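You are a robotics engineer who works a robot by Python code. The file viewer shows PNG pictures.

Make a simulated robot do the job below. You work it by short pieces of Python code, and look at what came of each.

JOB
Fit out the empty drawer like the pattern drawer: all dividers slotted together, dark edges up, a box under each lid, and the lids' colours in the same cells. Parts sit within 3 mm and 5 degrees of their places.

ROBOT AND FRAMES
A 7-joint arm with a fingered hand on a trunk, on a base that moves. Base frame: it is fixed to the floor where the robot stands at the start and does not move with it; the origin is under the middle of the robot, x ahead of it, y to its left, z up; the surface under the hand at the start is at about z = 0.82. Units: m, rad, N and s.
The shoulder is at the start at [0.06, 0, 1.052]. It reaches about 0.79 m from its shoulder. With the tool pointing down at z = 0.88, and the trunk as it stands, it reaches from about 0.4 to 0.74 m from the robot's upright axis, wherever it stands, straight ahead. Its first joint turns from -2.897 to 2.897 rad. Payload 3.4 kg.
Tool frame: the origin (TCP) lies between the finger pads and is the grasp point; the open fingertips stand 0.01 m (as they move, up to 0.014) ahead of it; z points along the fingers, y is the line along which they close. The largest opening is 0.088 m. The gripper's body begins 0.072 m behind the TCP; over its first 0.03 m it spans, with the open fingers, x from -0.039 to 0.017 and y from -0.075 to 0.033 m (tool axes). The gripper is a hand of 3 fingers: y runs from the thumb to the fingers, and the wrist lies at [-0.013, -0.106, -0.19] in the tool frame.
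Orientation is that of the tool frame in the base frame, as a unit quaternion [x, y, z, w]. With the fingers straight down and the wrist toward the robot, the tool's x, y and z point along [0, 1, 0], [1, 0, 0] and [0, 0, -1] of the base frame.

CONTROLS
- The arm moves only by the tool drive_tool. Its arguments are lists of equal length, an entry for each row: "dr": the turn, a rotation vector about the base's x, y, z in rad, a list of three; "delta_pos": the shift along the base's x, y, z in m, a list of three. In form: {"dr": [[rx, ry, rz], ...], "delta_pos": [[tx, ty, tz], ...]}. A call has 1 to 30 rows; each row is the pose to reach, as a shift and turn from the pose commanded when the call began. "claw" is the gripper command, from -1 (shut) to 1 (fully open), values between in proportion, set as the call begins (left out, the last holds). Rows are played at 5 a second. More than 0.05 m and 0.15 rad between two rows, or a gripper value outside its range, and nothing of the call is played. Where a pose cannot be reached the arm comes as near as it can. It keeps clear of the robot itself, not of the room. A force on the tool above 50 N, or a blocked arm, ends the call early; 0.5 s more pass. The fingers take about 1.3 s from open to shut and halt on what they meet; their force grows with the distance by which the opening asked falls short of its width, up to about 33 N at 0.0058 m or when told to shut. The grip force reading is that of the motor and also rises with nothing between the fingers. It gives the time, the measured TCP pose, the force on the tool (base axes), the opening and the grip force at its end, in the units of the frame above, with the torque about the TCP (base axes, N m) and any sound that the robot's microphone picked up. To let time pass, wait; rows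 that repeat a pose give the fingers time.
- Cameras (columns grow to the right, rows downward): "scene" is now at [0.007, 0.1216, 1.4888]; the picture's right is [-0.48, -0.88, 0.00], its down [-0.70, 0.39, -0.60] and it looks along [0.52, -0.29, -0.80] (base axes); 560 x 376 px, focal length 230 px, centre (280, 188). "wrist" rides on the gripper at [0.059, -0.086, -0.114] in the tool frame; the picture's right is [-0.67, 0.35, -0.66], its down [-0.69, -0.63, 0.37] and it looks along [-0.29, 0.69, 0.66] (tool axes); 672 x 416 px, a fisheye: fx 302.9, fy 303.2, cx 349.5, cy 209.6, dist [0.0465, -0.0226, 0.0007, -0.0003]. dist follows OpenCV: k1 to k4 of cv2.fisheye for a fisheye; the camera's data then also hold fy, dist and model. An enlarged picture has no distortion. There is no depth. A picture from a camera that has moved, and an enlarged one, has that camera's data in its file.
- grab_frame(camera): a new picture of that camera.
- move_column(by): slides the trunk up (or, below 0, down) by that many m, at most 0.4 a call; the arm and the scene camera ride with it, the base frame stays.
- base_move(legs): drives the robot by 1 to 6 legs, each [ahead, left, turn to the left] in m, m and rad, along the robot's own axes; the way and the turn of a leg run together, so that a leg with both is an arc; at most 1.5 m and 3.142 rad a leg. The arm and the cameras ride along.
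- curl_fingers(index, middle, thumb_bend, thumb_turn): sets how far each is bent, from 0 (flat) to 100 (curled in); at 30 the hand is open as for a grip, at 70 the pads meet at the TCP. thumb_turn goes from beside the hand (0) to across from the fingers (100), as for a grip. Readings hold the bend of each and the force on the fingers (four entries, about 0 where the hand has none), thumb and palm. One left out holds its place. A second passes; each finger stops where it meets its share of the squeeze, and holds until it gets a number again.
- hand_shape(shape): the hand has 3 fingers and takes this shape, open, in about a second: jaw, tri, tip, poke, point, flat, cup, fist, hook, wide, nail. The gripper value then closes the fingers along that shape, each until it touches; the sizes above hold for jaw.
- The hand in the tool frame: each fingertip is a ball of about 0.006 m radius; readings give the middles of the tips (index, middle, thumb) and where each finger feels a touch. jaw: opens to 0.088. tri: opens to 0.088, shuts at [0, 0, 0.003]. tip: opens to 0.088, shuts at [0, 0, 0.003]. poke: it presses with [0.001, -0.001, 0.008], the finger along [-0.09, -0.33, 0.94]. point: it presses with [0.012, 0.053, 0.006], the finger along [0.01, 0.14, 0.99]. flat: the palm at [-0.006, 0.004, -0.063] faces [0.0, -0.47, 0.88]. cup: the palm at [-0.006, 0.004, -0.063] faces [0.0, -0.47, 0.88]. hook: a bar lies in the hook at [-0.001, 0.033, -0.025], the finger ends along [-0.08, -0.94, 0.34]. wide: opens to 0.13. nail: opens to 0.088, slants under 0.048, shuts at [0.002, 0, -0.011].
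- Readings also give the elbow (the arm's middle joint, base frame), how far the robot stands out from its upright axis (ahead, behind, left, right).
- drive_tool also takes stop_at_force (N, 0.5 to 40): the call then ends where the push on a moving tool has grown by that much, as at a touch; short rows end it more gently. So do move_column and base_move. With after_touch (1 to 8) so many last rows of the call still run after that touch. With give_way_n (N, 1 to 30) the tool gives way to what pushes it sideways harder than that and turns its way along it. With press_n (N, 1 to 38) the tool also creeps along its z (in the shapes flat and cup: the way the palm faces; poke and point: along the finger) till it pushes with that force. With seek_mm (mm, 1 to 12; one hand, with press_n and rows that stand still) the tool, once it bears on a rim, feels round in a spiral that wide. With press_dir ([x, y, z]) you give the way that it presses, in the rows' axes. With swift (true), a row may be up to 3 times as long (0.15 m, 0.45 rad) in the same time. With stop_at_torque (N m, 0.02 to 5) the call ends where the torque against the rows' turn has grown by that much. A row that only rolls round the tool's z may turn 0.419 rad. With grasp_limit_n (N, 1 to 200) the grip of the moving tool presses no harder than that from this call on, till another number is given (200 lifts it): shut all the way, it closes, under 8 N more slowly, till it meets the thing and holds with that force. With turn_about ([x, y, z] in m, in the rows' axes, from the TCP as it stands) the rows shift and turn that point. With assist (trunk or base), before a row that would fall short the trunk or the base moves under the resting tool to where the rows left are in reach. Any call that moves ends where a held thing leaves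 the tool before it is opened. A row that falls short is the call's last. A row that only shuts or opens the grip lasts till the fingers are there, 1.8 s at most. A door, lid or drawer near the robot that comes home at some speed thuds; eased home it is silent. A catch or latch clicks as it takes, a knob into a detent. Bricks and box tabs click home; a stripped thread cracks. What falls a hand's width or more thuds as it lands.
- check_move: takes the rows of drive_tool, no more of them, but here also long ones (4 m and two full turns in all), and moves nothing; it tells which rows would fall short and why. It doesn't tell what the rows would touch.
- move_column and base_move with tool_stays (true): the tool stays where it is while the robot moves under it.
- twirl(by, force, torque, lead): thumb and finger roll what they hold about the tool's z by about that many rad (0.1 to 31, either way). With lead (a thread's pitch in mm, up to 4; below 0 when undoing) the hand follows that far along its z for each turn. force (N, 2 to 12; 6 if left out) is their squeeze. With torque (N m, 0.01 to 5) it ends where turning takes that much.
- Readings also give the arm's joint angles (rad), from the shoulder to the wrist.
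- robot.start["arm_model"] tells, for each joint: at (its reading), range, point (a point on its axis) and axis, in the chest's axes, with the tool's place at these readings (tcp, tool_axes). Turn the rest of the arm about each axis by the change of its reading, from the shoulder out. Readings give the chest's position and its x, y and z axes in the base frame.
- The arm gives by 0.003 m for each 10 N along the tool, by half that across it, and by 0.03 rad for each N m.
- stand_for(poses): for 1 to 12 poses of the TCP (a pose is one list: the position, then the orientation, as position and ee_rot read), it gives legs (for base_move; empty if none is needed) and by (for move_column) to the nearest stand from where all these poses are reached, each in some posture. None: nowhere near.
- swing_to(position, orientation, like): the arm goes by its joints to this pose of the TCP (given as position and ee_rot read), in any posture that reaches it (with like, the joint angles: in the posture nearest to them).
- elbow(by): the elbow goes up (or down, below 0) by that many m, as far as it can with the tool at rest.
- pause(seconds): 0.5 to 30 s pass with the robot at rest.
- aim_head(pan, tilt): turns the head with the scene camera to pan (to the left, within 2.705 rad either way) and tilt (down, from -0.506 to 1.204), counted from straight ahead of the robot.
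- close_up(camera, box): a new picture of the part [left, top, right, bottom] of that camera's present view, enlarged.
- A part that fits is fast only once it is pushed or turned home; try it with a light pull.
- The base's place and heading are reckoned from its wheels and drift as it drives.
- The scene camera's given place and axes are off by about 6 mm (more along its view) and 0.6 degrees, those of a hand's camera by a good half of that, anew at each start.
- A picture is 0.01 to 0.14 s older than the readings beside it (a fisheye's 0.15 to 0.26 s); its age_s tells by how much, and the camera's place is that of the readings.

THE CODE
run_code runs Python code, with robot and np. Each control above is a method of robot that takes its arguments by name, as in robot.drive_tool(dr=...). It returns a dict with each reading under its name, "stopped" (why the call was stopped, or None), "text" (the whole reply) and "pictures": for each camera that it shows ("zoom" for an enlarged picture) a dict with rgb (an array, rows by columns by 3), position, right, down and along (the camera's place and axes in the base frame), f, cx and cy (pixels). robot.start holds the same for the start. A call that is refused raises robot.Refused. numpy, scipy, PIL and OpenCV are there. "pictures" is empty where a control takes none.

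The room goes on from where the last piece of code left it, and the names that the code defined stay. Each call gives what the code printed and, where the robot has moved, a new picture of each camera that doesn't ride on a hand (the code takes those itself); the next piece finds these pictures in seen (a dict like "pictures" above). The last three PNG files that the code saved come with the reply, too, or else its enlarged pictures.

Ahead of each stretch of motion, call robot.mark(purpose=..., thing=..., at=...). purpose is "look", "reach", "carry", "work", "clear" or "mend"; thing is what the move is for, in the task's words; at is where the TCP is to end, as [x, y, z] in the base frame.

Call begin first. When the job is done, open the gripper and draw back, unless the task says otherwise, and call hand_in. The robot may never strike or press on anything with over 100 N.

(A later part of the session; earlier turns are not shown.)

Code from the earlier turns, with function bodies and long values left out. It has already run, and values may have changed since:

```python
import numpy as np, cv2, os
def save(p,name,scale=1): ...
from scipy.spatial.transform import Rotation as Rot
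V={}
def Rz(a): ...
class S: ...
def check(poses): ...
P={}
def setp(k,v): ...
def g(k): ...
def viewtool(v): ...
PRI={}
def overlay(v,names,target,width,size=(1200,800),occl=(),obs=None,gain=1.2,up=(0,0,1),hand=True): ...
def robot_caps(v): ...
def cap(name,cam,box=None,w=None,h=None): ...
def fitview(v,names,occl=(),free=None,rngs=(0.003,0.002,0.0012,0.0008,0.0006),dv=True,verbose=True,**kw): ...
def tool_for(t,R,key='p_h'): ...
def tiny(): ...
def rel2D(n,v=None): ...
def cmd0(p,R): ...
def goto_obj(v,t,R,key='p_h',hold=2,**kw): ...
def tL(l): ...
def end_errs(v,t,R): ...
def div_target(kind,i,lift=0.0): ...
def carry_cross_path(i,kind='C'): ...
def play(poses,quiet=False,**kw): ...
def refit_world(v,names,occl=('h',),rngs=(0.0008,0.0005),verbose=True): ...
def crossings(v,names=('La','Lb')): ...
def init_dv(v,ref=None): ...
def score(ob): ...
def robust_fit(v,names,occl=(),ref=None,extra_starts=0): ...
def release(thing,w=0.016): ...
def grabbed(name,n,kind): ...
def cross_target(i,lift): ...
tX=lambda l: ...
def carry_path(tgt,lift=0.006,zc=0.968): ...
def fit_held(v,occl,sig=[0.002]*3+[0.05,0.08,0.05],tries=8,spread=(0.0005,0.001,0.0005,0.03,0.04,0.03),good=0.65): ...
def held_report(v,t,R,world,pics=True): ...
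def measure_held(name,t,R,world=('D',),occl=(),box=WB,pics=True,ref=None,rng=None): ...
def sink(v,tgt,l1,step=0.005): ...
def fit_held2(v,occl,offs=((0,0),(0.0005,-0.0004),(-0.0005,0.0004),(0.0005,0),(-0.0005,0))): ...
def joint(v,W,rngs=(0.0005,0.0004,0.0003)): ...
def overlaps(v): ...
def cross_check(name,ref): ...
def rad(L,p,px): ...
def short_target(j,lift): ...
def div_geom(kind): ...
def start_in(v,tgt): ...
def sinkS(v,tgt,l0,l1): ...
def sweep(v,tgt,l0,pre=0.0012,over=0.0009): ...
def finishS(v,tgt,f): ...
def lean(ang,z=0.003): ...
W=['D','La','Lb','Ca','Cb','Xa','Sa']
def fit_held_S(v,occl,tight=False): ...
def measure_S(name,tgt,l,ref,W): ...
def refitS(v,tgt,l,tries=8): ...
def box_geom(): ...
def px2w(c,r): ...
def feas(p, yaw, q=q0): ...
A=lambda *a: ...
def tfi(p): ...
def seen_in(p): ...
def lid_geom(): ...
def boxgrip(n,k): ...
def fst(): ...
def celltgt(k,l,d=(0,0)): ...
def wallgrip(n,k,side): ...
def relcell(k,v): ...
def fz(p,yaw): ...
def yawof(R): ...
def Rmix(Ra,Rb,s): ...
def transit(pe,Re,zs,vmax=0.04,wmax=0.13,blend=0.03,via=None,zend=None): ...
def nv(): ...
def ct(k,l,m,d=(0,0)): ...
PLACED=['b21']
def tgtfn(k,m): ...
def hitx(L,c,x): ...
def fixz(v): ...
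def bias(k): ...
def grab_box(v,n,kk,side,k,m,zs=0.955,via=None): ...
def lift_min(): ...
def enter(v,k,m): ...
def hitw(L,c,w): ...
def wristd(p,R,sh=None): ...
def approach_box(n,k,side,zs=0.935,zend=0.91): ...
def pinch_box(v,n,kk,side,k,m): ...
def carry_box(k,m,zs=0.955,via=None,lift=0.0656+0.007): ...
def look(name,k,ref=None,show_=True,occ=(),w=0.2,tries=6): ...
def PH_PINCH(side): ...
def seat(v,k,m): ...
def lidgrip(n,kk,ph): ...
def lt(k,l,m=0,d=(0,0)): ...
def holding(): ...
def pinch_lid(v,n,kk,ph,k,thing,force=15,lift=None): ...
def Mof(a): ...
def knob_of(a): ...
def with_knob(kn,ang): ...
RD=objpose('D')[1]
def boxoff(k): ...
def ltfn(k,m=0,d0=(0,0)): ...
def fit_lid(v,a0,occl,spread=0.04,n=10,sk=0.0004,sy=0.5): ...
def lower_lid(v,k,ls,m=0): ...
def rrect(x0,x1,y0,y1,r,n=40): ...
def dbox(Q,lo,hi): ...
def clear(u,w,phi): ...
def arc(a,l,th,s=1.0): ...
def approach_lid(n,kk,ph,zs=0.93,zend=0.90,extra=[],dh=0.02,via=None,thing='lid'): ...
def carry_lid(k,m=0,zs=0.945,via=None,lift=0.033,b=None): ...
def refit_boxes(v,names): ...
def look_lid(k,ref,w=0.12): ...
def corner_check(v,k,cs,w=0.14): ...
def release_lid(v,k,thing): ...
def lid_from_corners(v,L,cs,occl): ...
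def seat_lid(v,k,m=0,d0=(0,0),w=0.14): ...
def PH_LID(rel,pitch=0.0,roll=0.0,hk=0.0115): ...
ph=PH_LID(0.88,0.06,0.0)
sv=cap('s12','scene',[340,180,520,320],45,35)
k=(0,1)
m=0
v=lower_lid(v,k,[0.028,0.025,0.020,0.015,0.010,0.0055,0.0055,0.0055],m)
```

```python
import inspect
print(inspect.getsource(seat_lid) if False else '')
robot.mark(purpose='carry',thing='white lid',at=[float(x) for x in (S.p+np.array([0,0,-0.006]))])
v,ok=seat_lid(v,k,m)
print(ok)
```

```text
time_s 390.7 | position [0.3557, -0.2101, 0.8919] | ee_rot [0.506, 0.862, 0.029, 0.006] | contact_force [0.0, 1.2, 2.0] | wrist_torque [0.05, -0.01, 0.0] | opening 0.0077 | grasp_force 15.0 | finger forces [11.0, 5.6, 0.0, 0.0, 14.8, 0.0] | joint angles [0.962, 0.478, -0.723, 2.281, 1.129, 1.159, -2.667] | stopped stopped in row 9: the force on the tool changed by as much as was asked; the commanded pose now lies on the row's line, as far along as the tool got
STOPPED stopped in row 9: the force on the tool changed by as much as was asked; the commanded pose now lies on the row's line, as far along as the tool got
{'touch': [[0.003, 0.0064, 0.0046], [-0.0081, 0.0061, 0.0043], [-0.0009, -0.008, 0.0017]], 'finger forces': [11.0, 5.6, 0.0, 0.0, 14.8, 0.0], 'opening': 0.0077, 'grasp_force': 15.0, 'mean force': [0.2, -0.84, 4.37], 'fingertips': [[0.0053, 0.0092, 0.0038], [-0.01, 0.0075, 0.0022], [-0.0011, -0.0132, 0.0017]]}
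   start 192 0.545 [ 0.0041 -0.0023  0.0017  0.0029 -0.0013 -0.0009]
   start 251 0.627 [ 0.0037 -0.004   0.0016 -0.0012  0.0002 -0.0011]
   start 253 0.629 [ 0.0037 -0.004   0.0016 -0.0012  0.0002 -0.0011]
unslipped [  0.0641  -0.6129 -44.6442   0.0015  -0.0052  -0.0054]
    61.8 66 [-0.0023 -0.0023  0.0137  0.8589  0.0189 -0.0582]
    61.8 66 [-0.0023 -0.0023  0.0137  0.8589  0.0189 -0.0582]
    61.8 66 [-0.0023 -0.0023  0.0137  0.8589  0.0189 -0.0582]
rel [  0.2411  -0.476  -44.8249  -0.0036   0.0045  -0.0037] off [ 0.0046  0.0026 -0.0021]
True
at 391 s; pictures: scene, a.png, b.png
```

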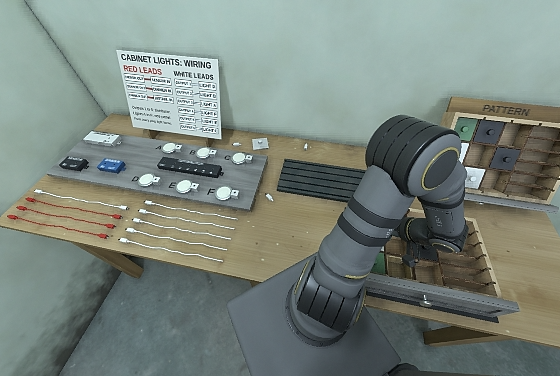

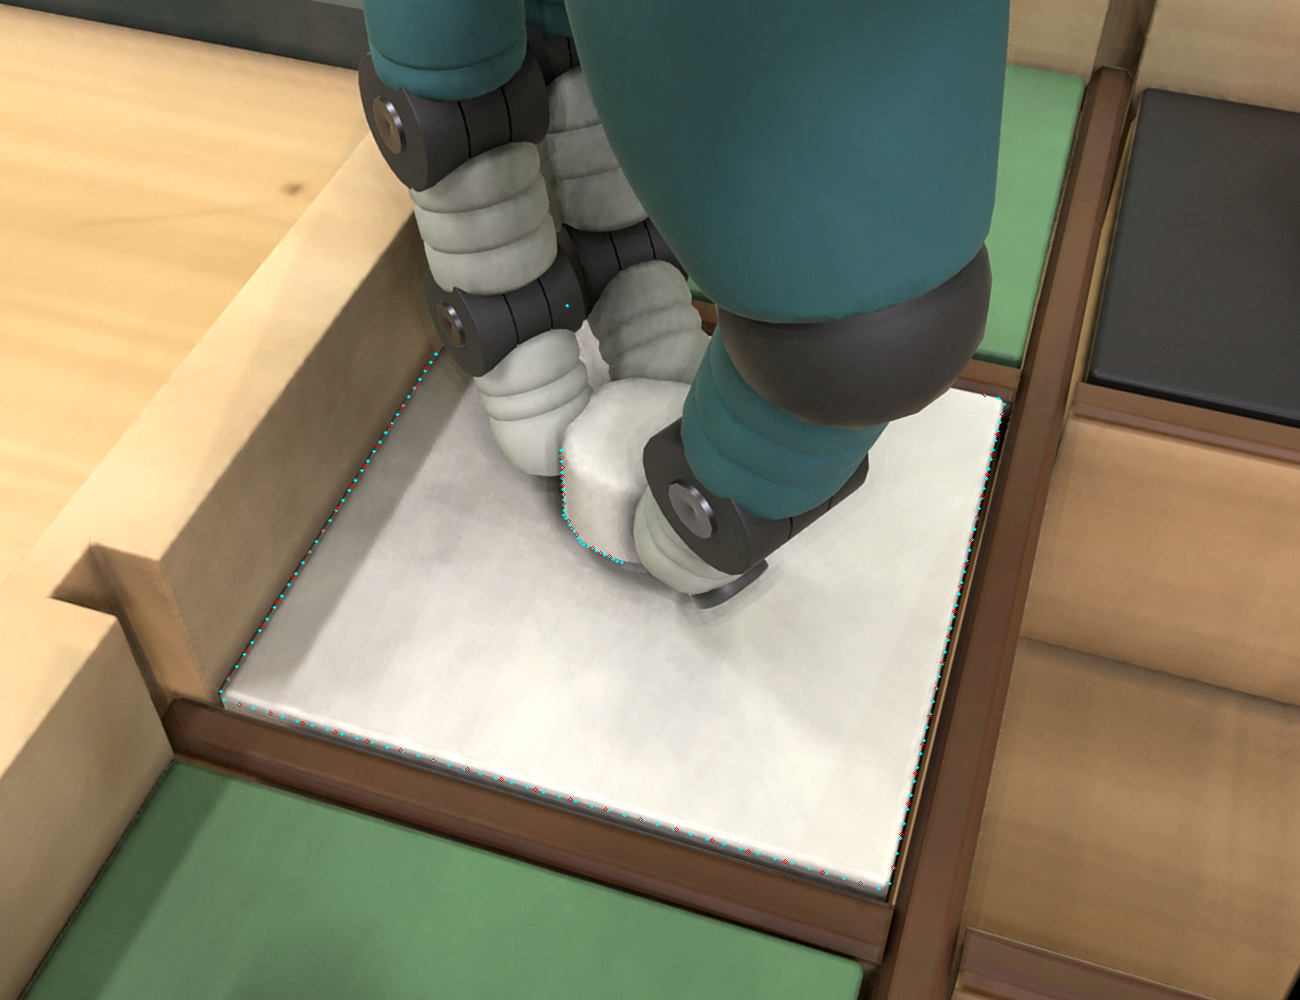

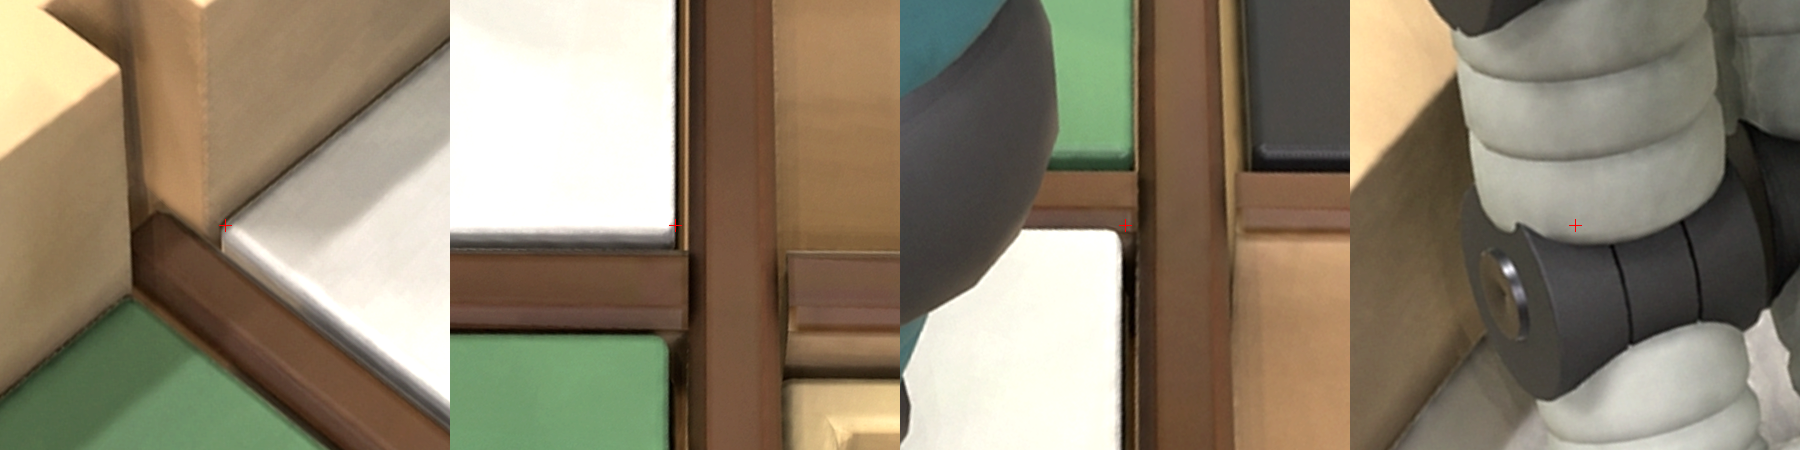

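```python
v=release_lid(v,k,'white lid')
```

```text
3, 1.0]]
head pan, tilt: [-0.501, 0.932] [0.3, -0.4, -0.1]
   start 135 0.76 [-0.004   0.0048  0.0001  0.0016  0.0017  0.0035]
   start 287 0.581 [ 0.0025 -0.0042  0.0027 -0.0004  0.0007 -0.003 ]
   start 281 0.621 [ 0.0031 -0.0045  0.003  -0.0004  0.0006 -0.003 ]
w129 (83, 0.08645957032332574, 1.0) {'l01': 83}
p_l01      [-0.0347 -0.0005  0.0207 -0.0032 -0.0042  0.0029] +- [0.0001 0.0002 0.0003 0.0028 0.0042 0.0051]
[  0.2136  -0.5007 -44.9177]
at 393 s; pictures: scene, b.png
```

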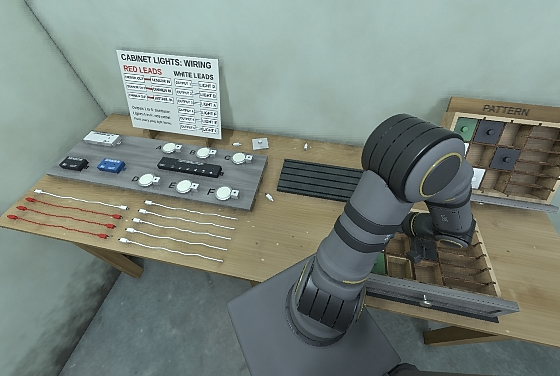

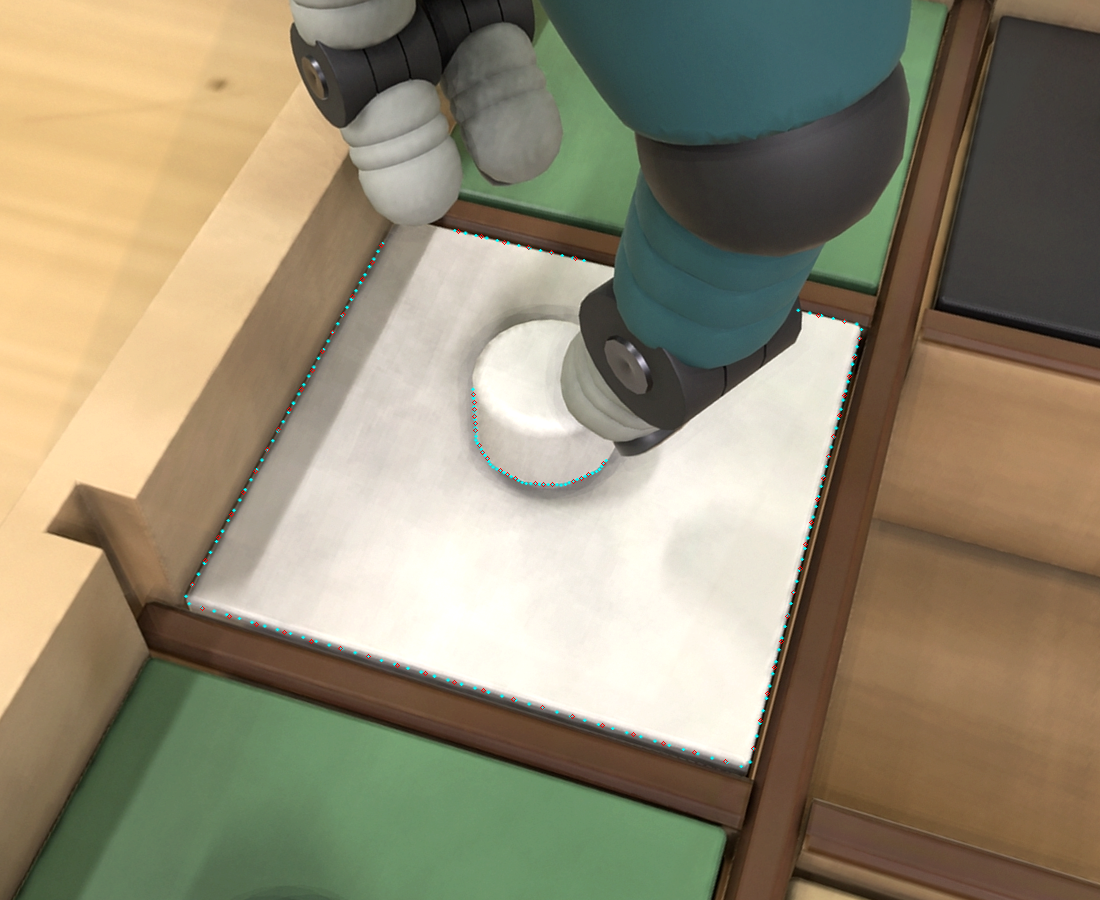

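```python
print(S.p)
ph=PH_LID(0.15,0.25,0.0)
k=(1,2); m=0
v=approach_lid('Wa',0,ph,zs=0.928,zend=0.895,thing='white lid')
```

```text
[ 0.3509 -0.212   0.9174]
20 yaw 0.1421020253083924 wrist 0.5698927667013294 every row is in reach
fingertips at the last pose, as now bent (base frame): [[0.906, 0.093, 0.884], [0.908, 0.079, 0.884], [0.871, 0.082, 0.875]]
time_s 397.9 | position [0.8879, 0.0848, 0.8607] | ee_rot [0.65, 0.75, 0.093, 0.08] | contact_force [-1.1, 0.8, -0.5] | wrist_torque [0.04, -0.02, -0.06] | opening 0.0302 | grasp_force 0.1 | finger forces [0.0, 0.0, 0.0, 0.1, 0.0, 0.1] | joint angles [0.101, 1.449, -0.578, 0.583, 1.134, 0.372, -0.632] | stopped None
   start 52 0.569 [-0.      0.0009  0.0017  0.0019  0.0014  0.0009]
   start 52 0.574 [-0.      0.0009  0.0017  0.0019  0.0014  0.0009]
   start 52 0.574 [-0.      0.0009  0.0017  0.0019  0.0014  0.0009]
w130 (116, 0.5287294713473447, 0.9051724137931034) {'Wa': 116}
p_Wa       [ 0.89    0.0845  0.8284 -0.0108 -0.0005  0.    ] +- [0.0009 0.0009 0.0002 0.0038 0.0018 0.0019]
dv_w130    [0.0002 0.0006 0.0007 0.0015 0.0012 0.0008] +- [0.0026 0.0023 0.0028 0.0009 0.001  0.0005]
off [ 0.0055  0.0028 -0.0025] [-0.0016 -0.0088  0.0311  0.1513  0.2431 -0.0409]
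at 398 s; pictures: scene, a.png
```

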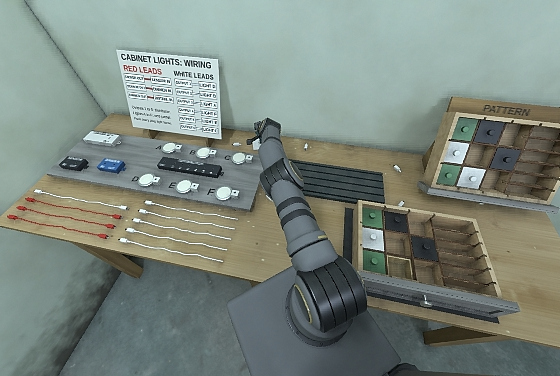

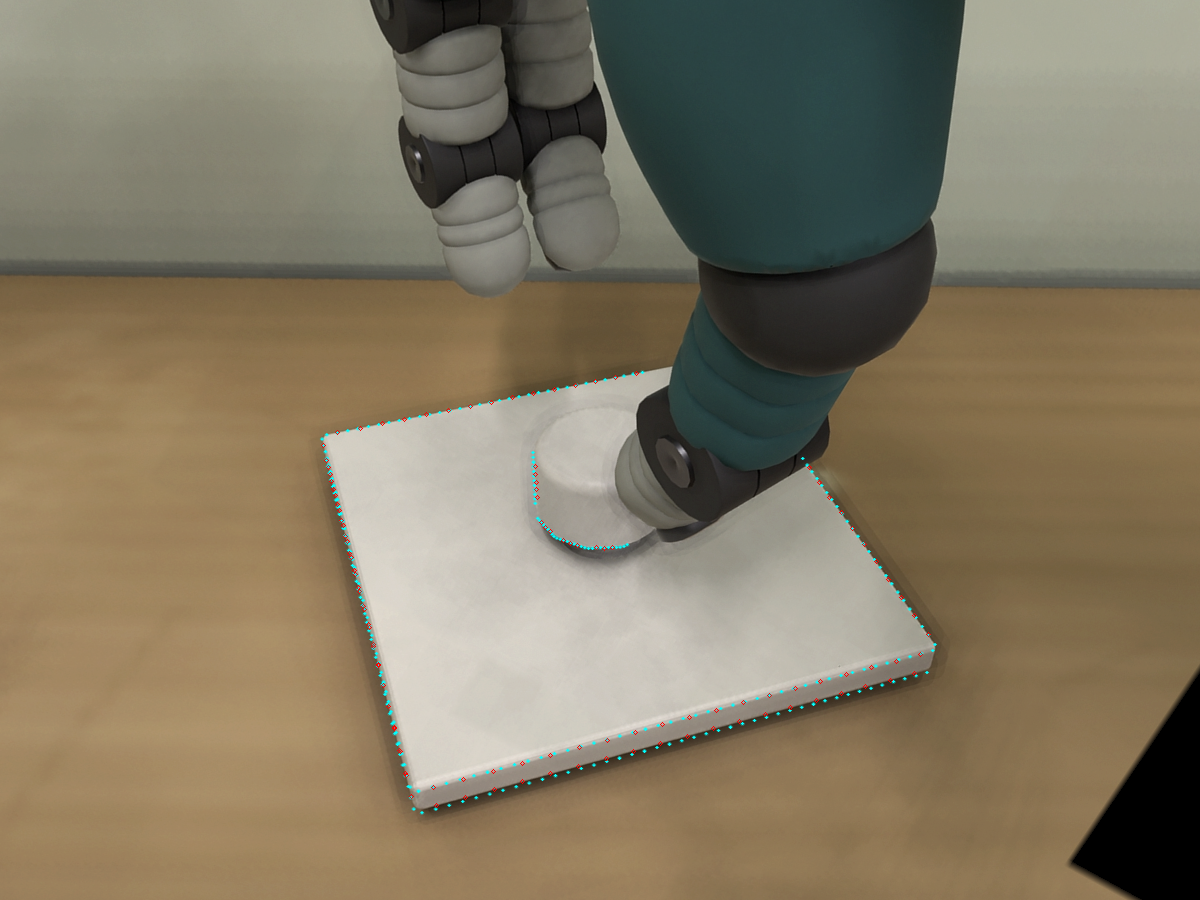

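```python
v=pinch_lid(v,'Wa',0,ph,k,'white lid',force=15)
```

```text
corr [-0.0011 -0.0012 -0.018 ]
{'touch': [[0.0043, 0.0088, 0.0023], [-0.0055, 0.0072, 0.0024], [-0.0005, -0.0074, 0.0038]], 'finger forces': [6.0, 2.4, 0.1, 0.0, 7.6, 0.1], 'opening': 0.0136, 'grasp_force': 10.6, 'mean force': [0.25, -0.19, 0.14], 'fingertips': [[0.0067, 0.0124, 0.0039], [-0.0089, 0.0106, 0.0032], [-0.0001, -0.0119, 0.0012]]}
{'touch': [[0.0037, 0.0091, 0.003], [-0.0072, 0.0067, 0.0028], [-0.0003, -0.008, 0.0035]], 'finger forces': [8.3, 3.4, 0.1, 0.0, 10.7, 0.0], 'opening': 0.0105, 'grasp_force': 14.3, 'mean force': None, 'fingertips': [[0.0054, 0.0125, 0.0037], [-0.0095, 0.0088, 0.0028], [-0.0001, -0.0119, 0.0012]]}
held 7 52 106 0.419 [ 0.0001 -0.0025  0.0137  0.1119  0.201  -0.0504]
nominal [-0.0005 -0.0032  0.0139  0.15    0.2472 -0.0374]
at 401 s; pictures: scene, a.png
```

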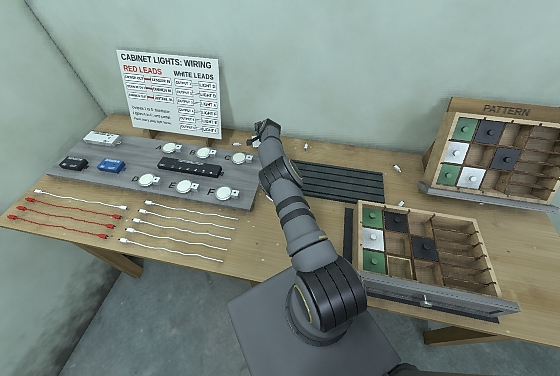

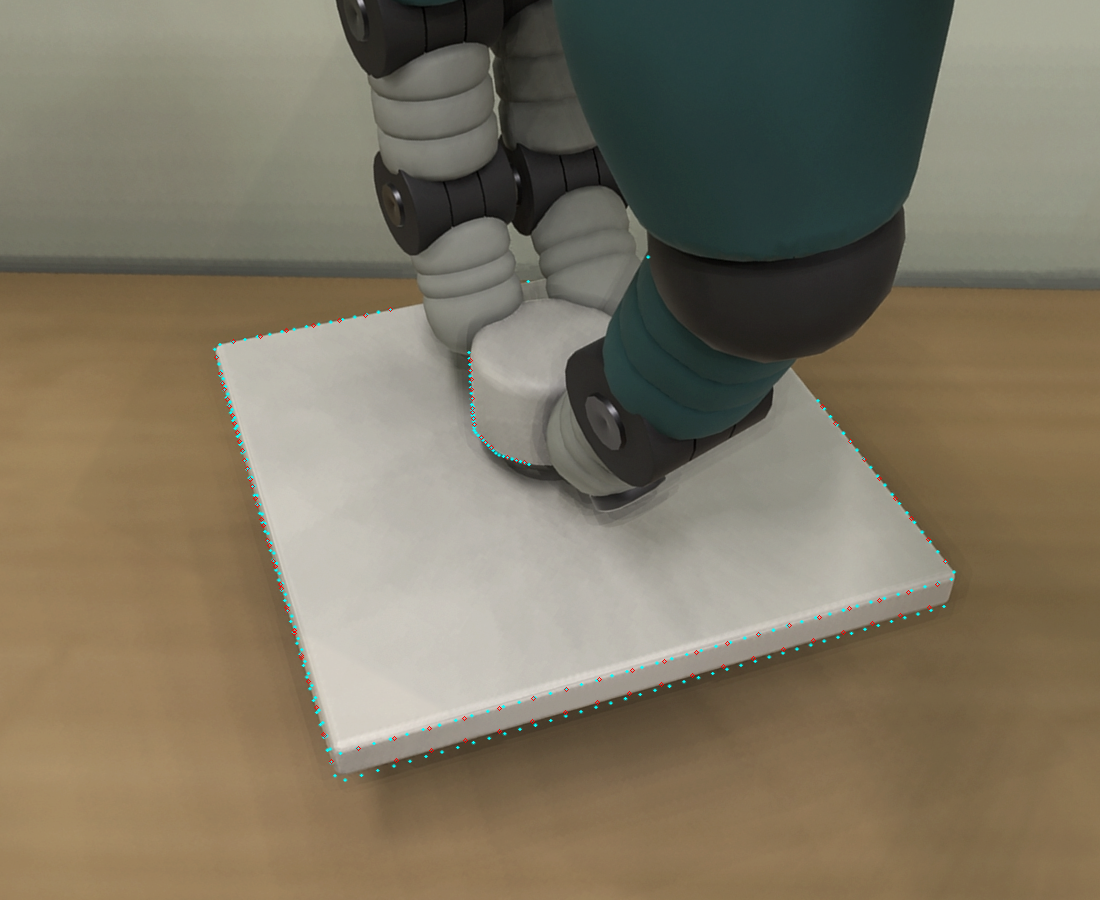

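```python
import types
fn=[(n,f.__code__.co_varnames[:f.__code__.co_argcount]) for n,f in list(globals().items()) if isinstance(f,types.FunctionType) and not n.startswith('_')]
for n,a in fn: print(n,a,end='; ')
print()
print({n:np.round(x,4).tolist() if np.ndim(x) else round(float(x),4) for n,x in P.items() if not n.startswith('dv_') and np.size(x)<7 and not n.startswith('p_')})
tiny()
```

```text
save ('p', 'name', 'scale'); zoom ('box', 'cam'); ray ('p', 'u', 'v'); hit ('p', 'u', 'v', 'z'); proj ('p', 'P'); ortho ('ps', 'xr', 'yr', 'z', 'res', 'grid'); tiles ('box', 'cam', 'w', 'h'); grid_tiles ('cam', 'box', 'w', 'h', 'ov'); capture ('name', 'cam', 'box', 'w', 'h'); pin ('p', 'f', 'cx', 'cy'); tri ('obs',); vert ('p', 'ub', 'ut', 'z0'); Rz ('a',); Ryaw ('a',); meas (); show ('r', 'keys'); upd ('r', 'quiet'); path ('wps', 'vmax', 'wmax', 'blend', 'ease', 'p_start', 'R_start'); rows ('poses',); claw_for ('w',); play ('poses', 'quiet'); check ('poses',); fk ('q', 'allp'); ik ('p', 'R', 'q0', 'chest', 'it'); cap ('name', 'cam', 'box', 'w', 'h'); campose ('v', 'cal', 'dv'); sample ('v', 'D', 'retf'); lookat ('v', 'target', 'width', 'size', 'up', 'gain'); planeview ('v', 'O', 'ex', 'ey', 'xr', 'yr', 'res', 'gain'); A (); equalize ('v',); toolpose ('v',); tipsview ('v', 'i', 'width', 'size', 'gain'); least_squares (); setp ('k', 'v'); g ('k',); boxsolid ('lo', 'hi', 'extra'); pose6 ('a',); div_profile ('kind',); div_geom ('kind',); rack_geom (); drawer_geom (); viewpose ('v',); viewtool ('v',); objpose ('n', 'v'); blocked ('o', 'X', 'solids', 'eps'); capsule_block ('o', 'X', 'caps'); robot_caps ('v',); edge_samples ('v', 'names', 'occl', 'step', 'margin', 'hand'); find_edges ('v', 'names', 'rng', 'occl', 'thr', 'minf'); residuals ('obs', 'pts'); solve ('obs', 'free', 'pts',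 'iters', 'ew', 'extra'); report ('keys',); overlay ('v', 'names', 'target', 'width', 'size', 'occl', 'obs', 'gain', 'up', 'hand'); pick ('L', 'u', 'v_'); tf ('u', 'w', 'z'); addobj ('n', 'geom', 'pose', 'frame'); mp ('L', 'n', 'fn', 'u', 'v_', 'sg'); pk ('p', 'v', 'u', 'v_'); hit_tool ('L', 'u', 'v_', 'x'); toolview ('v', 'c', 'width', 'size'); tipobs ('L', 'i', 'u', 'v_', 'sg'); tablez (); cmd_for ('v', 'p', 'R'); fitview ('v', 'names', 'occl', 'free', 'rngs', 'dv', 'verbose'); inhand ('n', 'v'); div_target ('kind', 'i', 'lift'); tool_for ('t', 'R', 'key'); ends_view ('v', 'names', 'pts', 'width', 'size', 'occl', 'obs', 'hand'); toworld ('n', 'v'); rel_to ('n', 't', 'R', 'v'); goto_obj ('v', 't', 'R', 'key', 'hold'); measure_held ('name', 't', 'R', 'world', 'occl', 'box', 'pics', 'ref', 'rng'); descend ('v', 'tgt', 'lifts', 'key', 'force'); nudge ('dD', 'dyaw', 'hold'); tiny (); rel2D ('n', 'v'); cmd0 ('p', 'R'); grasp_pose ('n', 'dx', 'depth'); fetch ('n', 'thing', 'dx', 'zc', 'depth', 'claw', 'via'); tL ('l',); end_errs ('v', 't', 'R'); carry_cross_path ('i', 'kind'); tC ('l',); refit_world ('v', 'names', 'occl', 'rngs', 'verbose'); enter ('v', 'k', 'm'); crossings ('v', 'names'); init_dv ('v', 'ref'); score ('ob',); robust_fit ('v', 'names', 'occl', 'ref', 'extra_starts'); seat ('v', 'k', 'm'); release ('thing', 'w'); grabbed ('name', 'n', 'kind'); tX ('l',); cross_target ('i', 'lift'); carry_path ('tgt', 'lift', 'zc'); fit_held ('v', 'occl', 'sig', 'tries', 'spread', 'good'); held_report ('v', 't', 'R', 'world', 'pics'); sink ('v', 'tgt', 'l1', 'step'); fit_held2 ('v', 'occl', 'offs'); joint ('v', 'W', 'rngs'); overlaps ('v',); cross_check ('name', 'ref'); rad ('L', 'p', 'px'); short_target ('j', 'lift'); tS ('l',); fit_held_S ('v', 'occl', 'tight'); measure_S ('name',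 'tgt', 'l', 'ref', 'W'); start_in ('v', 'tgt'); sinkS ('v', 'tgt', 'l0', 'l1'); sweep ('v', 'tgt', 'l0', 'pre', 'over'); finishS ('v', 'tgt', 'f'); lean ('ang', 'z'); refitS ('v', 'tgt', 'l', 'tries'); box_geom (); px2w ('c', 'r'); feas ('p', 'yaw', 'q'); tfi ('p',); seen_in ('p',); lid_geom (); boxgrip ('n', 'k'); fst (); celltgt ('k', 'l', 'd'); holding (); PH_PINCH ('side',); wallgrip ('n', 'k', 'side'); relcell ('k', 'v'); look ('name', 'k', 'ref', 'show_', 'occ', 'w', 'tries'); fz ('p', 'yaw'); yawof ('R',); Rmix ('Ra', 'Rb', 's'); transit ('pe', 'Re', 'zs', 'vmax', 'wmax', 'blend', 'via', 'zend'); nv (); approach_box ('n', 'k', 'side', 'zs', 'zend'); ct ('k', 'l', 'm', 'd'); bias ('k',); grab_box ('v', 'n', 'kk', 'side', 'k', 'm', 'zs', 'via'); tgtfn ('k', 'm'); hitx ('L', 'c', 'x'); fixz ('v',); lift_min (); hitw ('L', 'c', 'w'); wristd ('p', 'R', 'sh'); pinch_box ('v', 'n', 'kk', 'side', 'k', 'm'); carry_box ('k', 'm', 'zs', 'via', 'lift'); PH_LID ('rel', 'pitch', 'roll', 'hk'); lidgrip ('n', 'kk', 'ph'); approach_lid ('n', 'kk', 'ph', 'zs', 'zend', 'extra', 'dh', 'via', 'thing'); lt ('k', 'l', 'm', 'd'); pinch_lid ('v', 'n', 'kk', 'ph', 'k', 'thing', 'force', 'lift'); carry_lid ('k', 'm', 'zs', 'via', 'lift', 'b'); ltfn ('k', 'm', 'd0'); Mof ('a',); knob_of ('a',); with_knob ('kn', 'ang'); fit_lid ('v', 'a0', 'occl', 'spread', 'n', 'sk', 'sy'); look_lid ('k', 'ref', 'w'); release_lid ('v', 'k', 'thing'); boxoff ('k',); lid_from_corners ('v', 'L', 'cs', 'occl'); lower_lid ('v', 'k', 'ls', 'm'); seat_lid ('v', 'k', 'm', 'd0', 'w'); rrect ('x0', 'x1', 'y0', 'y1', 'r', 'n'); dbox ('Q', 'lo', 'hi'); clear ('u', 'w', 'phi'); arc ('a', 'l', 'th', 's'); refit_boxes ('v', 'names'); corner_check ('v', 'k', 'cs', 'w'); 
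{'H': [0.0451], 'sw': [0.0066], 'sd': [0.0229], 'sdb': [0.0233], 'pitch': [0.076], 'pitchy': [0.076], 'qs': [0.076], 'LL': [0.3446], 'Ls1': [0.0764], 'LC': [0.2289], 'LS': [0.1193], 'tab': [0.0062], 't': [0.0061], 'ch': [0.0015], 'chb': [0.0015], 'band': [0.0015], 'rL': [0.3993], 'rp': [0.034], 'rg': [0.007], 're': [0.0105], 'rh': [0.0152], 'Li': [0.3381], 'Di': [0.222], 'tw': [0.012], 'Hi': [0.0656], 'gw': [0.0067], 'gd': [0.0069], 'Ho': [0.0735], 'gx1': [0.0731], 'fo': [0.012], 'ft': [0.018], 'fh': [0.02], 'cal_wrist': [0.0016, -0.0023, 0.0021, -0.001, 0.004, 0.0003], 'cal_scene': [0.0066, -0.0075, -0.0029, -0.0037, -0.0028, 0.0027], 'box': [0.034, 0.0038, 0.0397, 0.003], 'lid': [0.0341, 0.0043, 0.009, 0.0056, 0.0175]}
at 401 s; pictures: z.png
```

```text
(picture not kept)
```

```python
caps=robot_caps(v)
pt,Rt=viewtool(v)
print(type(Rt), len(caps))
Rm=Rt.as_matrix() if hasattr(Rt,'as_matrix') else Rt
for c in caps:
    print(np.round(Rm.T@(np.array(c[0])-pt),4),np.round(Rm.T@(np.array(c[1])-pt),4),c[2])
t,R=lt(k,0.0,m)
print(t,R.as_matrix() if hasattr(R,'as_matrix') else R)
pp,RR=tool_for(t,R,'p_h')
print(pp,RR.as_matrix() if hasattr(RR,'as_matrix') else RR)
print(P['p_D'] if 'p_D' in P else [n for n in P if n.startswith('p_')])
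print(RD)
tiny()
```

```text
<class 'numpy.ndarray'> 7
[-0.0001 -0.0119  0.0012] [-0.0001 -0.0219 -0.014 ] 0.008
[-0.0001 -0.0219 -0.014 ] [-0.002 -0.028 -0.04 ] 0.009
[-0.002 -0.028 -0.04 ] [-0.004 -0.015 -0.07 ] 0.011
[0.0054 0.0125 0.0037] [ 0.0054  0.0235 -0.009 ] 0.007
[ 0.0054  0.0235 -0.009 ] [ 0.0054  0.036  -0.028 ] 0.008
[-0.0095  0.0088  0.0028] [-0.0095  0.0213 -0.009 ] 0.007
[-0.0095  0.0213 -0.009 ] [-0.0095  0.036  -0.028 ] 0.008
[ 0.258  -0.2574  0.876 ] [[ 0.3447  0.9387  0.    ]
 [ 0.9387 -0.3447  0.    ]
 [ 0.      0.     -1.    ]]
[ 0.2576 -0.2578  0.8899] [[ 0.2348  0.9503  0.2045]
 [ 0.9716 -0.2354 -0.0218]
 [ 0.0274  0.2039 -0.9786]]
[ 0.3676 -0.1795  0.8972 -0.3519  0.      0.    ]
[[ 0.3447  0.9387  0.    ]
 [ 0.9387 -0.3447  0.    ]
 [ 0.      0.     -1.    ]]
at 401 s; pictures: z.png
```

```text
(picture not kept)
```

```python
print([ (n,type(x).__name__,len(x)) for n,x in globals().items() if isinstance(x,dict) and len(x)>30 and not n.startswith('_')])
print(type(v), list(v.keys()) if isinstance(v,dict) else [a for a in dir(v) if not a.startswith('_')])
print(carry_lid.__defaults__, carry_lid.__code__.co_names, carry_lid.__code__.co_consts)
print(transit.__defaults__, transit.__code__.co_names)
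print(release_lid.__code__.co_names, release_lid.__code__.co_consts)
for mm in (0,1,-1):
    t,R=lt(k,0.0,mm); pp,RR=tool_for(t,R,'p_h')
    print(mm,pp,yawof(RR),wristd(pp,RR))
tiny()
```

```text
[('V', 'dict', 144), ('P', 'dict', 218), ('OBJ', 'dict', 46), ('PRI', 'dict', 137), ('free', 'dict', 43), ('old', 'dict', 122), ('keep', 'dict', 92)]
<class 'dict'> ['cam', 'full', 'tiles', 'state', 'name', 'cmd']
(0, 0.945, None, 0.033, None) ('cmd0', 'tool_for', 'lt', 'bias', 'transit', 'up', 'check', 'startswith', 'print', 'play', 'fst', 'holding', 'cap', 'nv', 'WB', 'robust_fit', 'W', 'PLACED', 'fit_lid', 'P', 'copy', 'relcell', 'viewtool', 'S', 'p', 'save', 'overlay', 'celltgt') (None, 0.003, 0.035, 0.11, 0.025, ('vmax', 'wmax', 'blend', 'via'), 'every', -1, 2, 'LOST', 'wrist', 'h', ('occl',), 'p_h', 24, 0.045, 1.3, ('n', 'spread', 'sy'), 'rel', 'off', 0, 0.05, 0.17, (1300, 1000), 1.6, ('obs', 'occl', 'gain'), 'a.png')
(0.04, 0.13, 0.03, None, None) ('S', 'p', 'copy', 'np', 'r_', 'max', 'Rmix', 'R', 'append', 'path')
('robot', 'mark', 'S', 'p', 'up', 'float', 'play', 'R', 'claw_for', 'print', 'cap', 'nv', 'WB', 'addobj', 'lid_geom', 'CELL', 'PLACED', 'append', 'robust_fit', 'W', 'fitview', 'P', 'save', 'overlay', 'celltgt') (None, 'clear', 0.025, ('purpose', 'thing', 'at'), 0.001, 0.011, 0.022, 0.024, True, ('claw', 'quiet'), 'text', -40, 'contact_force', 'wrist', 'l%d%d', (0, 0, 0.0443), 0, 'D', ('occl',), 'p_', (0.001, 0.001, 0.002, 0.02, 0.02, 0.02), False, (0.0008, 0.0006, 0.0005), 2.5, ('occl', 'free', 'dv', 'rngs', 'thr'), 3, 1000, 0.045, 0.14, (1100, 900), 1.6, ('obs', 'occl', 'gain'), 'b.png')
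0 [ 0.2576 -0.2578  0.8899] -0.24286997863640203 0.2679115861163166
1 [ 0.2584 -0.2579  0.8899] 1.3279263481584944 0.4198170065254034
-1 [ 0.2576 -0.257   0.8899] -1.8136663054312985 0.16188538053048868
at 401 s; pictures: z.png
```

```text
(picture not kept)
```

```python
t02,_=lt((0,2),0.0,0)
cands=[]
for n,vv in V.items():
    if vv.get('cam')!='wrist': continue
    try:
        p_,R_=viewtool(vv)
    except Exception as e: continue
    if np.linalg.norm(p_[:2]-t02[:2])<0.015 and p_[2]<0.93:
        print(n,np.round(p_,4),round(yawof(R_),3),np.round(R_[:,2],3),np.round(np.arccos(-R_[2,2]),3), vv['state'].get('opening'), vv['state'].get('joint angles'))
        cands.append(n)
for mm in (0,1,-1):
    t,R=lt(k,0.0,mm); pp,RR=tool_for(t,R,'p_h')
    pc,Rc=cmd0(pp+np.array([0,0,0.03]),RR)
    try:
        ps=transit(pc,Rc,0.948)
        print(mm,len(ps),check(ps[:30]))
    except Exception as e: print(mm,e)
tiny()
```

```text
w101 [ 0.284  -0.1873  0.9206] 0.575 [ 0.049 -0.    -0.999] 0.049 0.0114 [0.634, 0.065, -0.461, 2.323, 0.871, 1.021, -2.251]
w102 [ 0.2844 -0.1862  0.8959] 0.594 [ 0.114 -0.016 -0.993] 0.115 0.0119 [0.661, 0.143, -0.463, 2.367, 1.009, 1.002, -2.466]
w103 [ 0.2845 -0.1845  0.8914] 0.59 [ 0.08   0.015 -0.997] 0.081 0.0112 [0.656, 0.175, -0.459, 2.34, 0.99, 1.016, -2.419]
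w104 [ 0.2838 -0.1845  0.8891] 0.588 [ 0.051  0.02  -0.998] 0.055 0.0119 [0.646, 0.183, -0.456, 2.33, 0.969, 1.009, -2.386]
w105 [ 0.284  -0.1846  0.9117] 0.587 [ 0.051  0.019 -0.999] 0.055 0.0256 [0.634, 0.101, -0.464, 2.318, 0.894, 1.038, -2.283]
0 22 would fall short: row 14, 15, 16, 17, 18, 19, 20, 21, 22 (row 14: joint 4 at its end (1 is at the shoulder); short by 0.039 m and 0.017 rad; another posture of the arm reaches the last pose; with assist the robot looks for a place from which the rows are in reach)
fingertips at the last pose, as now bent (base frame): [[0.27, -0.256, 0.919], [0.263, -0.27, 0.918], [0.245, -0.255, 0.915]]
1 22 every row is in reach
fingertips at the last pose, as now bent (base frame): [[0.255, -0.245, 0.919], [0.269, -0.251, 0.918], [0.254, -0.269, 0.915]]
-1 22 would fall short: row 14, 15, 16, 17, 18, 19, 20, 21, 22 (row 14: joint 4 at its end (1 is at the shoulder); short by 0.006 m and 0.017 rad; the last pose is in reach with the trunk moved by -0.2 m; with assist the robot looks for a place from which the rows are in reach)
fingertips at the last pose, as now bent (base frame): [[0.258, -0.27, 0.919], [0.245, -0.264, 0.918], [0.259, -0.246, 0.915]]
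at 401 s; pictures: scene, z.png
```

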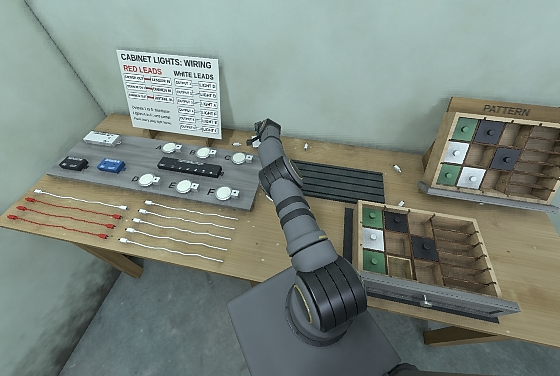

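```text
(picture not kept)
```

```python
am=robot.start['arm_model']
try:
    print([ (j['range']) for j in am['joints']])
except Exception as e:
    print(type(am), str(am)[:900])
t,R=lt(k,0.0,1); pp,RR=tool_for(t,R,'p_h')
for dy in (0,0.15,0.3,-0.15):
  for dp in (0,):
    pc,Rc=cmd0(pp+np.array([0,0,0.03]),Rz(dy)@RR)
    ps=transit(pc,Rc,0.948)
    ps=ps+[(pc-np.array([0,0,0.02]),Rc),(pc-np.array([0,0,0.035]),Rc)]
    print(dy,len(ps),check(ps[:30]).split('\n')[0])
# with the lid less tilted in the grip
from scipy.spatial.transform import Rotation as Rot
for dpit in (-0.2,0.1):
    R2=RR@Rot.from_rotvec([-dpit,0,0]).as_matrix()
    pc,Rc=cmd0(pp+np.array([0,0,0.03]),R2)
    ps=transit(pc,Rc,0.948)
    ps=ps+[(pc-np.array([0,0,0.02]),Rc),(pc-np.array([0,0,0.035]),Rc)]
    print('pit',np.round(R2[:,2],2),check(ps[:30]).split('\n')[0])
pc,Rc=cmd0(pp+np.array([0,0,0.03]),RR)
ps=transit(pc,Rc,0.948)
for p_,R_ in ps: print(np.round(p_,3),round(yawof(R_),2),round(wristd(p_,R_),3))
tiny()
```

```text
<class 'dict'> {'at': [0.02059, -0.17541, -0.07016, 1.83853, 0.05952, 0.83531, -0.11886], 'range': [[-2.86234, 2.86234], [-1.46608, 2.05949], [-2.56563, 2.56563], [0.03491, 2.56563], [-2.86234, 2.86234], [-2.00713, 2.00713], [-3.00197, 3.00197]], 'point': [[0.0605, -0.0004, -0.1532], [0.0606, -0.0005, 0.0003], [0.047, -0.0003, 0.0772], [0.0488, -0.0028, 0.2627], [0.1506, -0.0123, 0.2875], [0.36, -0.0308, 0.2678], [0.4021, -0.0308, 0.2119]], 'axis': [[-0.0005, 0.0005, -1.0], [0.0205, 0.9998, 0.0005], [-0.174, 0.0031, 0.9847], [0.0894, 0.9959, 0.0127], [0.9918, -0.0879, -0.0932], [0.0947, 0.9929, 0.0718], [0.6014, 0.0004, -0.7989]], 'slides': [False, False, False, False, False, False, False], 'tcp': [0.4659, -0.0181, 0.078], 'tool_axes': [[0.0, 1.0, 0.0005], [1.0, 0.0, -0.0005],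 [-0.0005, 0.0005, -1.0]]}
0 24 every row is in reach
0.15 24 every row is in reach
0.3 24 every row is in reach
-0.15 24 every row is in reach
pit [-0.03  0.01 -1.  ] every row is in reach
pit [ 0.05  0.3  -0.95] every row is in reach
[0.884 0.082 0.881] 0.15 0.557
[0.884 0.082 0.913] 0.18 0.555
[0.87  0.075 0.946] 0.23 0.542
[0.836 0.056 0.948] 0.29 0.512
[0.801 0.037 0.948] 0.36 0.482
[0.766 0.018 0.948] 0.42 0.456
[ 0.732 -0.001  0.948] 0.48 0.431
[ 0.697 -0.019  0.948] 0.54 0.41
[ 0.662 -0.038  0.948] 0.6 0.392
[ 0.628 -0.057  0.948] 0.67 0.376
[ 0.593 -0.076  0.948] 0.73 0.365
[ 0.558 -0.095  0.948] 0.79 0.357
[ 0.524 -0.113  0.948] 0.85 0.352
[ 0.489 -0.132  0.948] 0.91 0.351
[ 0.454 -0.151  0.948] 0.97 0.354
[ 0.419 -0.17   0.948] 1.03 0.359
[ 0.385 -0.189  0.948] 1.1 0.368
[ 0.35  -0.207  0.948] 1.16 0.378
[ 0.315 -0.226  0.948] 1.22 0.391
[ 0.281 -0.245  0.948] 1.28 0.406
[ 0.255 -0.259  0.938] 1.33 0.417
[ 0.254 -0.26   0.92 ] 1.33 0.418
at 401 s; pictures: scene, z.png
```

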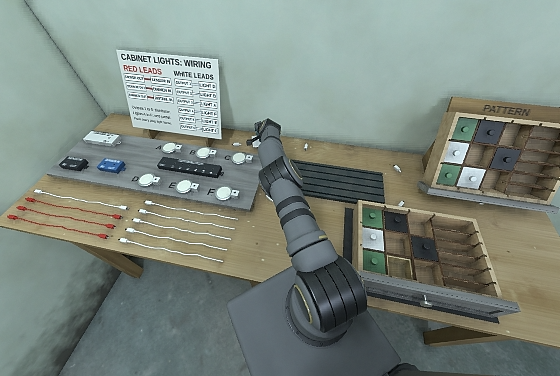

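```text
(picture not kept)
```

```python
m=1
t,R=lt(k,0.0,m); pp,RR=tool_for(t,R,'p_h')
robot.mark(purpose='carry',thing='white lid',at=[float(x) for x in pp])
v=carry_lid(k,m,zs=0.948,b=bias(k)*1.5,lift=0.036)
```

```text
time_s 407.6 | position [0.2581, -0.2596, 0.9261] | ee_rot [0.12, 0.988, 0.102, -0.003] | contact_force [0.4, -0.7, -0.2] | wrist_torque [0.01, -0.01, 0.02] | opening 0.0099 | grasp_force 14.9 | finger forces [11.0, 3.3, 0.0, 0.0, 12.3, 0.1] | joint angles [1.496, 0.646, -0.337, 1.772, 0.4, 1.613, -2.997] | stopped None
{'touch': [[0.0049, 0.0092, 0.0036], [-0.0067, 0.0059, 0.0025], [0.0008, -0.0083, 0.0029]], 'finger forces': [11.0, 3.3, 0.0, 0.0, 12.3, 0.1], 'opening': 0.0099, 'grasp_force': 14.9, 'mean force': [0.07, 0.25, -0.3], 'fingertips': [[0.0061, 0.0119, 0.0026], [-0.0094, 0.0081, 0.0028], [0.0017, -0.0106, 0.0018]]}
   start 155 0.607 [ 0.0017 -0.0097  0.0019  0.0021 -0.0016  0.0005]
   start 205 0.692 [ 0.0088 -0.0135 -0.0008 -0.0013 -0.0014 -0.0004]
   start 334 0.552 [ 0.0009 -0.     -0.0001  0.0008 -0.0001 -0.0001]
    65.5 105 [ 0.0008 -0.0017  0.0139  0.1232  0.1731 -0.018 ]
    60.8 106 [ 0.0008 -0.0017  0.0139  0.1213  0.1738 -0.0161]
    60.8 106 [ 0.0008 -0.0017  0.0139  0.1213  0.1738 -0.0161]
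rel [  0.3742  -0.5661 -78.0388   0.0376   0.0243   0.0089] off [ 0.0028  0.0023 -0.0029]
at 408 s; pictures: scene, a.png
```

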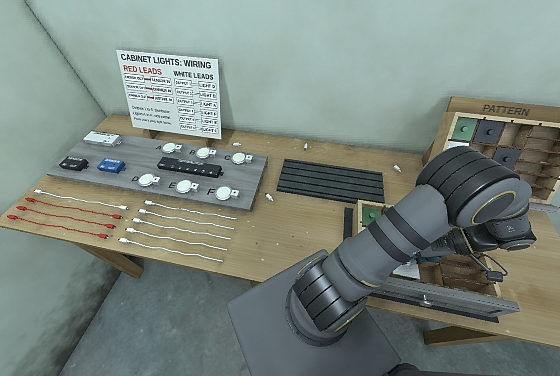

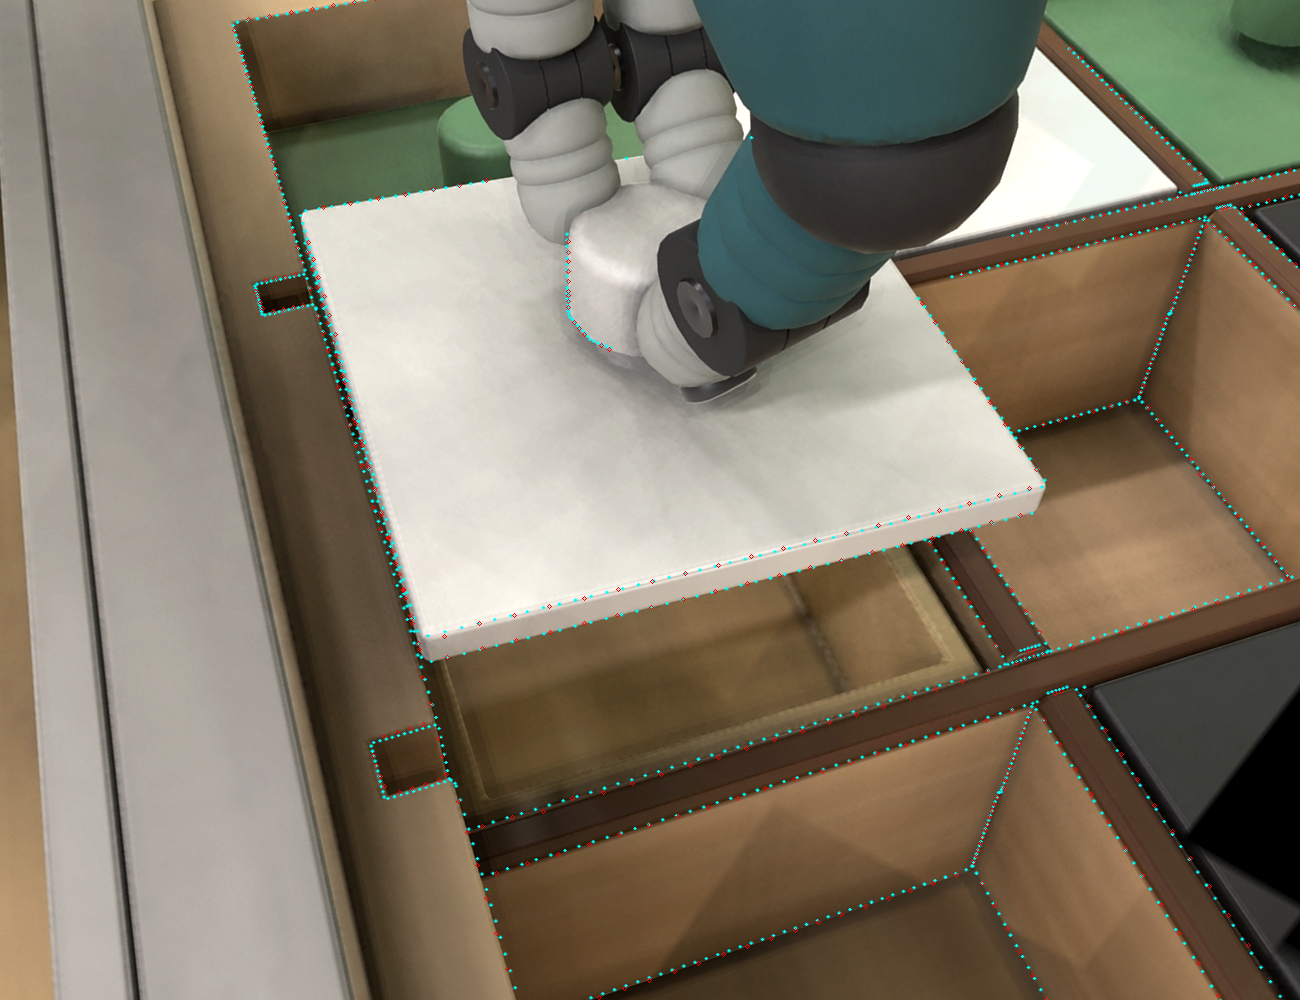

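```python
print('box before',boxoff(k))
keep_b=P['p_b12'].copy()
refit_boxes(v,['b12'])
print('box after',boxoff(k))
if np.linalg.norm(P['p_b12'][:2]-keep_b[:2])>0.001: P['p_b12']=keep_b; print('kept old')
v=lower_lid(v,k,[0.030,0.026,0.021,0.015,0.010,0.0055,0.0055,0.0055],m)
```

```text
box before [ 0.0002 -0.0004]
b12 [ 0.39 -0.63] 0.0 [0.0976 0.1369]
box after [ 0.0003 -0.0004]
time_s 409.8 | position [0.26, -0.2595, 0.8958] | ee_rot [0.113, 0.99, 0.087, 0.011] | contact_force [0.7, -0.7, -0.6] | wrist_torque [-0.01, 0.03, -0.02] | opening 0.01 | grasp_force 14.9 | finger forces [10.2, 4.0, 0.1, 0.0, 12.1, 0.0] | joint angles [1.574, 0.677, -0.239, 1.796, 0.382, 1.508, -3.012] | stopped None
   start 266 0.618 [-0.0002  0.0005  0.0001  0.0007  0.0001 -0.0005]
   start 266 0.63 [-0.0002  0.0005  0.0001  0.0007  0.0001 -0.0005]
   start 266 0.63 [-0.0002  0.0005  0.0001  0.0007  0.0001 -0.0005]
unslipped [  1.3948   0.956  -50.5237   0.0042   0.0026  -0.    ]
    60.7 107 [ 0.0007 -0.0018  0.0139  0.119   0.1788 -0.0194]
    59.8 107 [ 0.0007 -0.0018  0.0139  0.1191  0.1787 -0.0194]
    55.0 107 [ 0.0008 -0.0018  0.0138  0.1167  0.1795 -0.0167]
rel [  1.3224   1.0163 -50.5662   0.002   -0.0031  -0.004 ] off [ 0.0045  0.0028 -0.0022]
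at 410 s; pictures: scene, a.png
```

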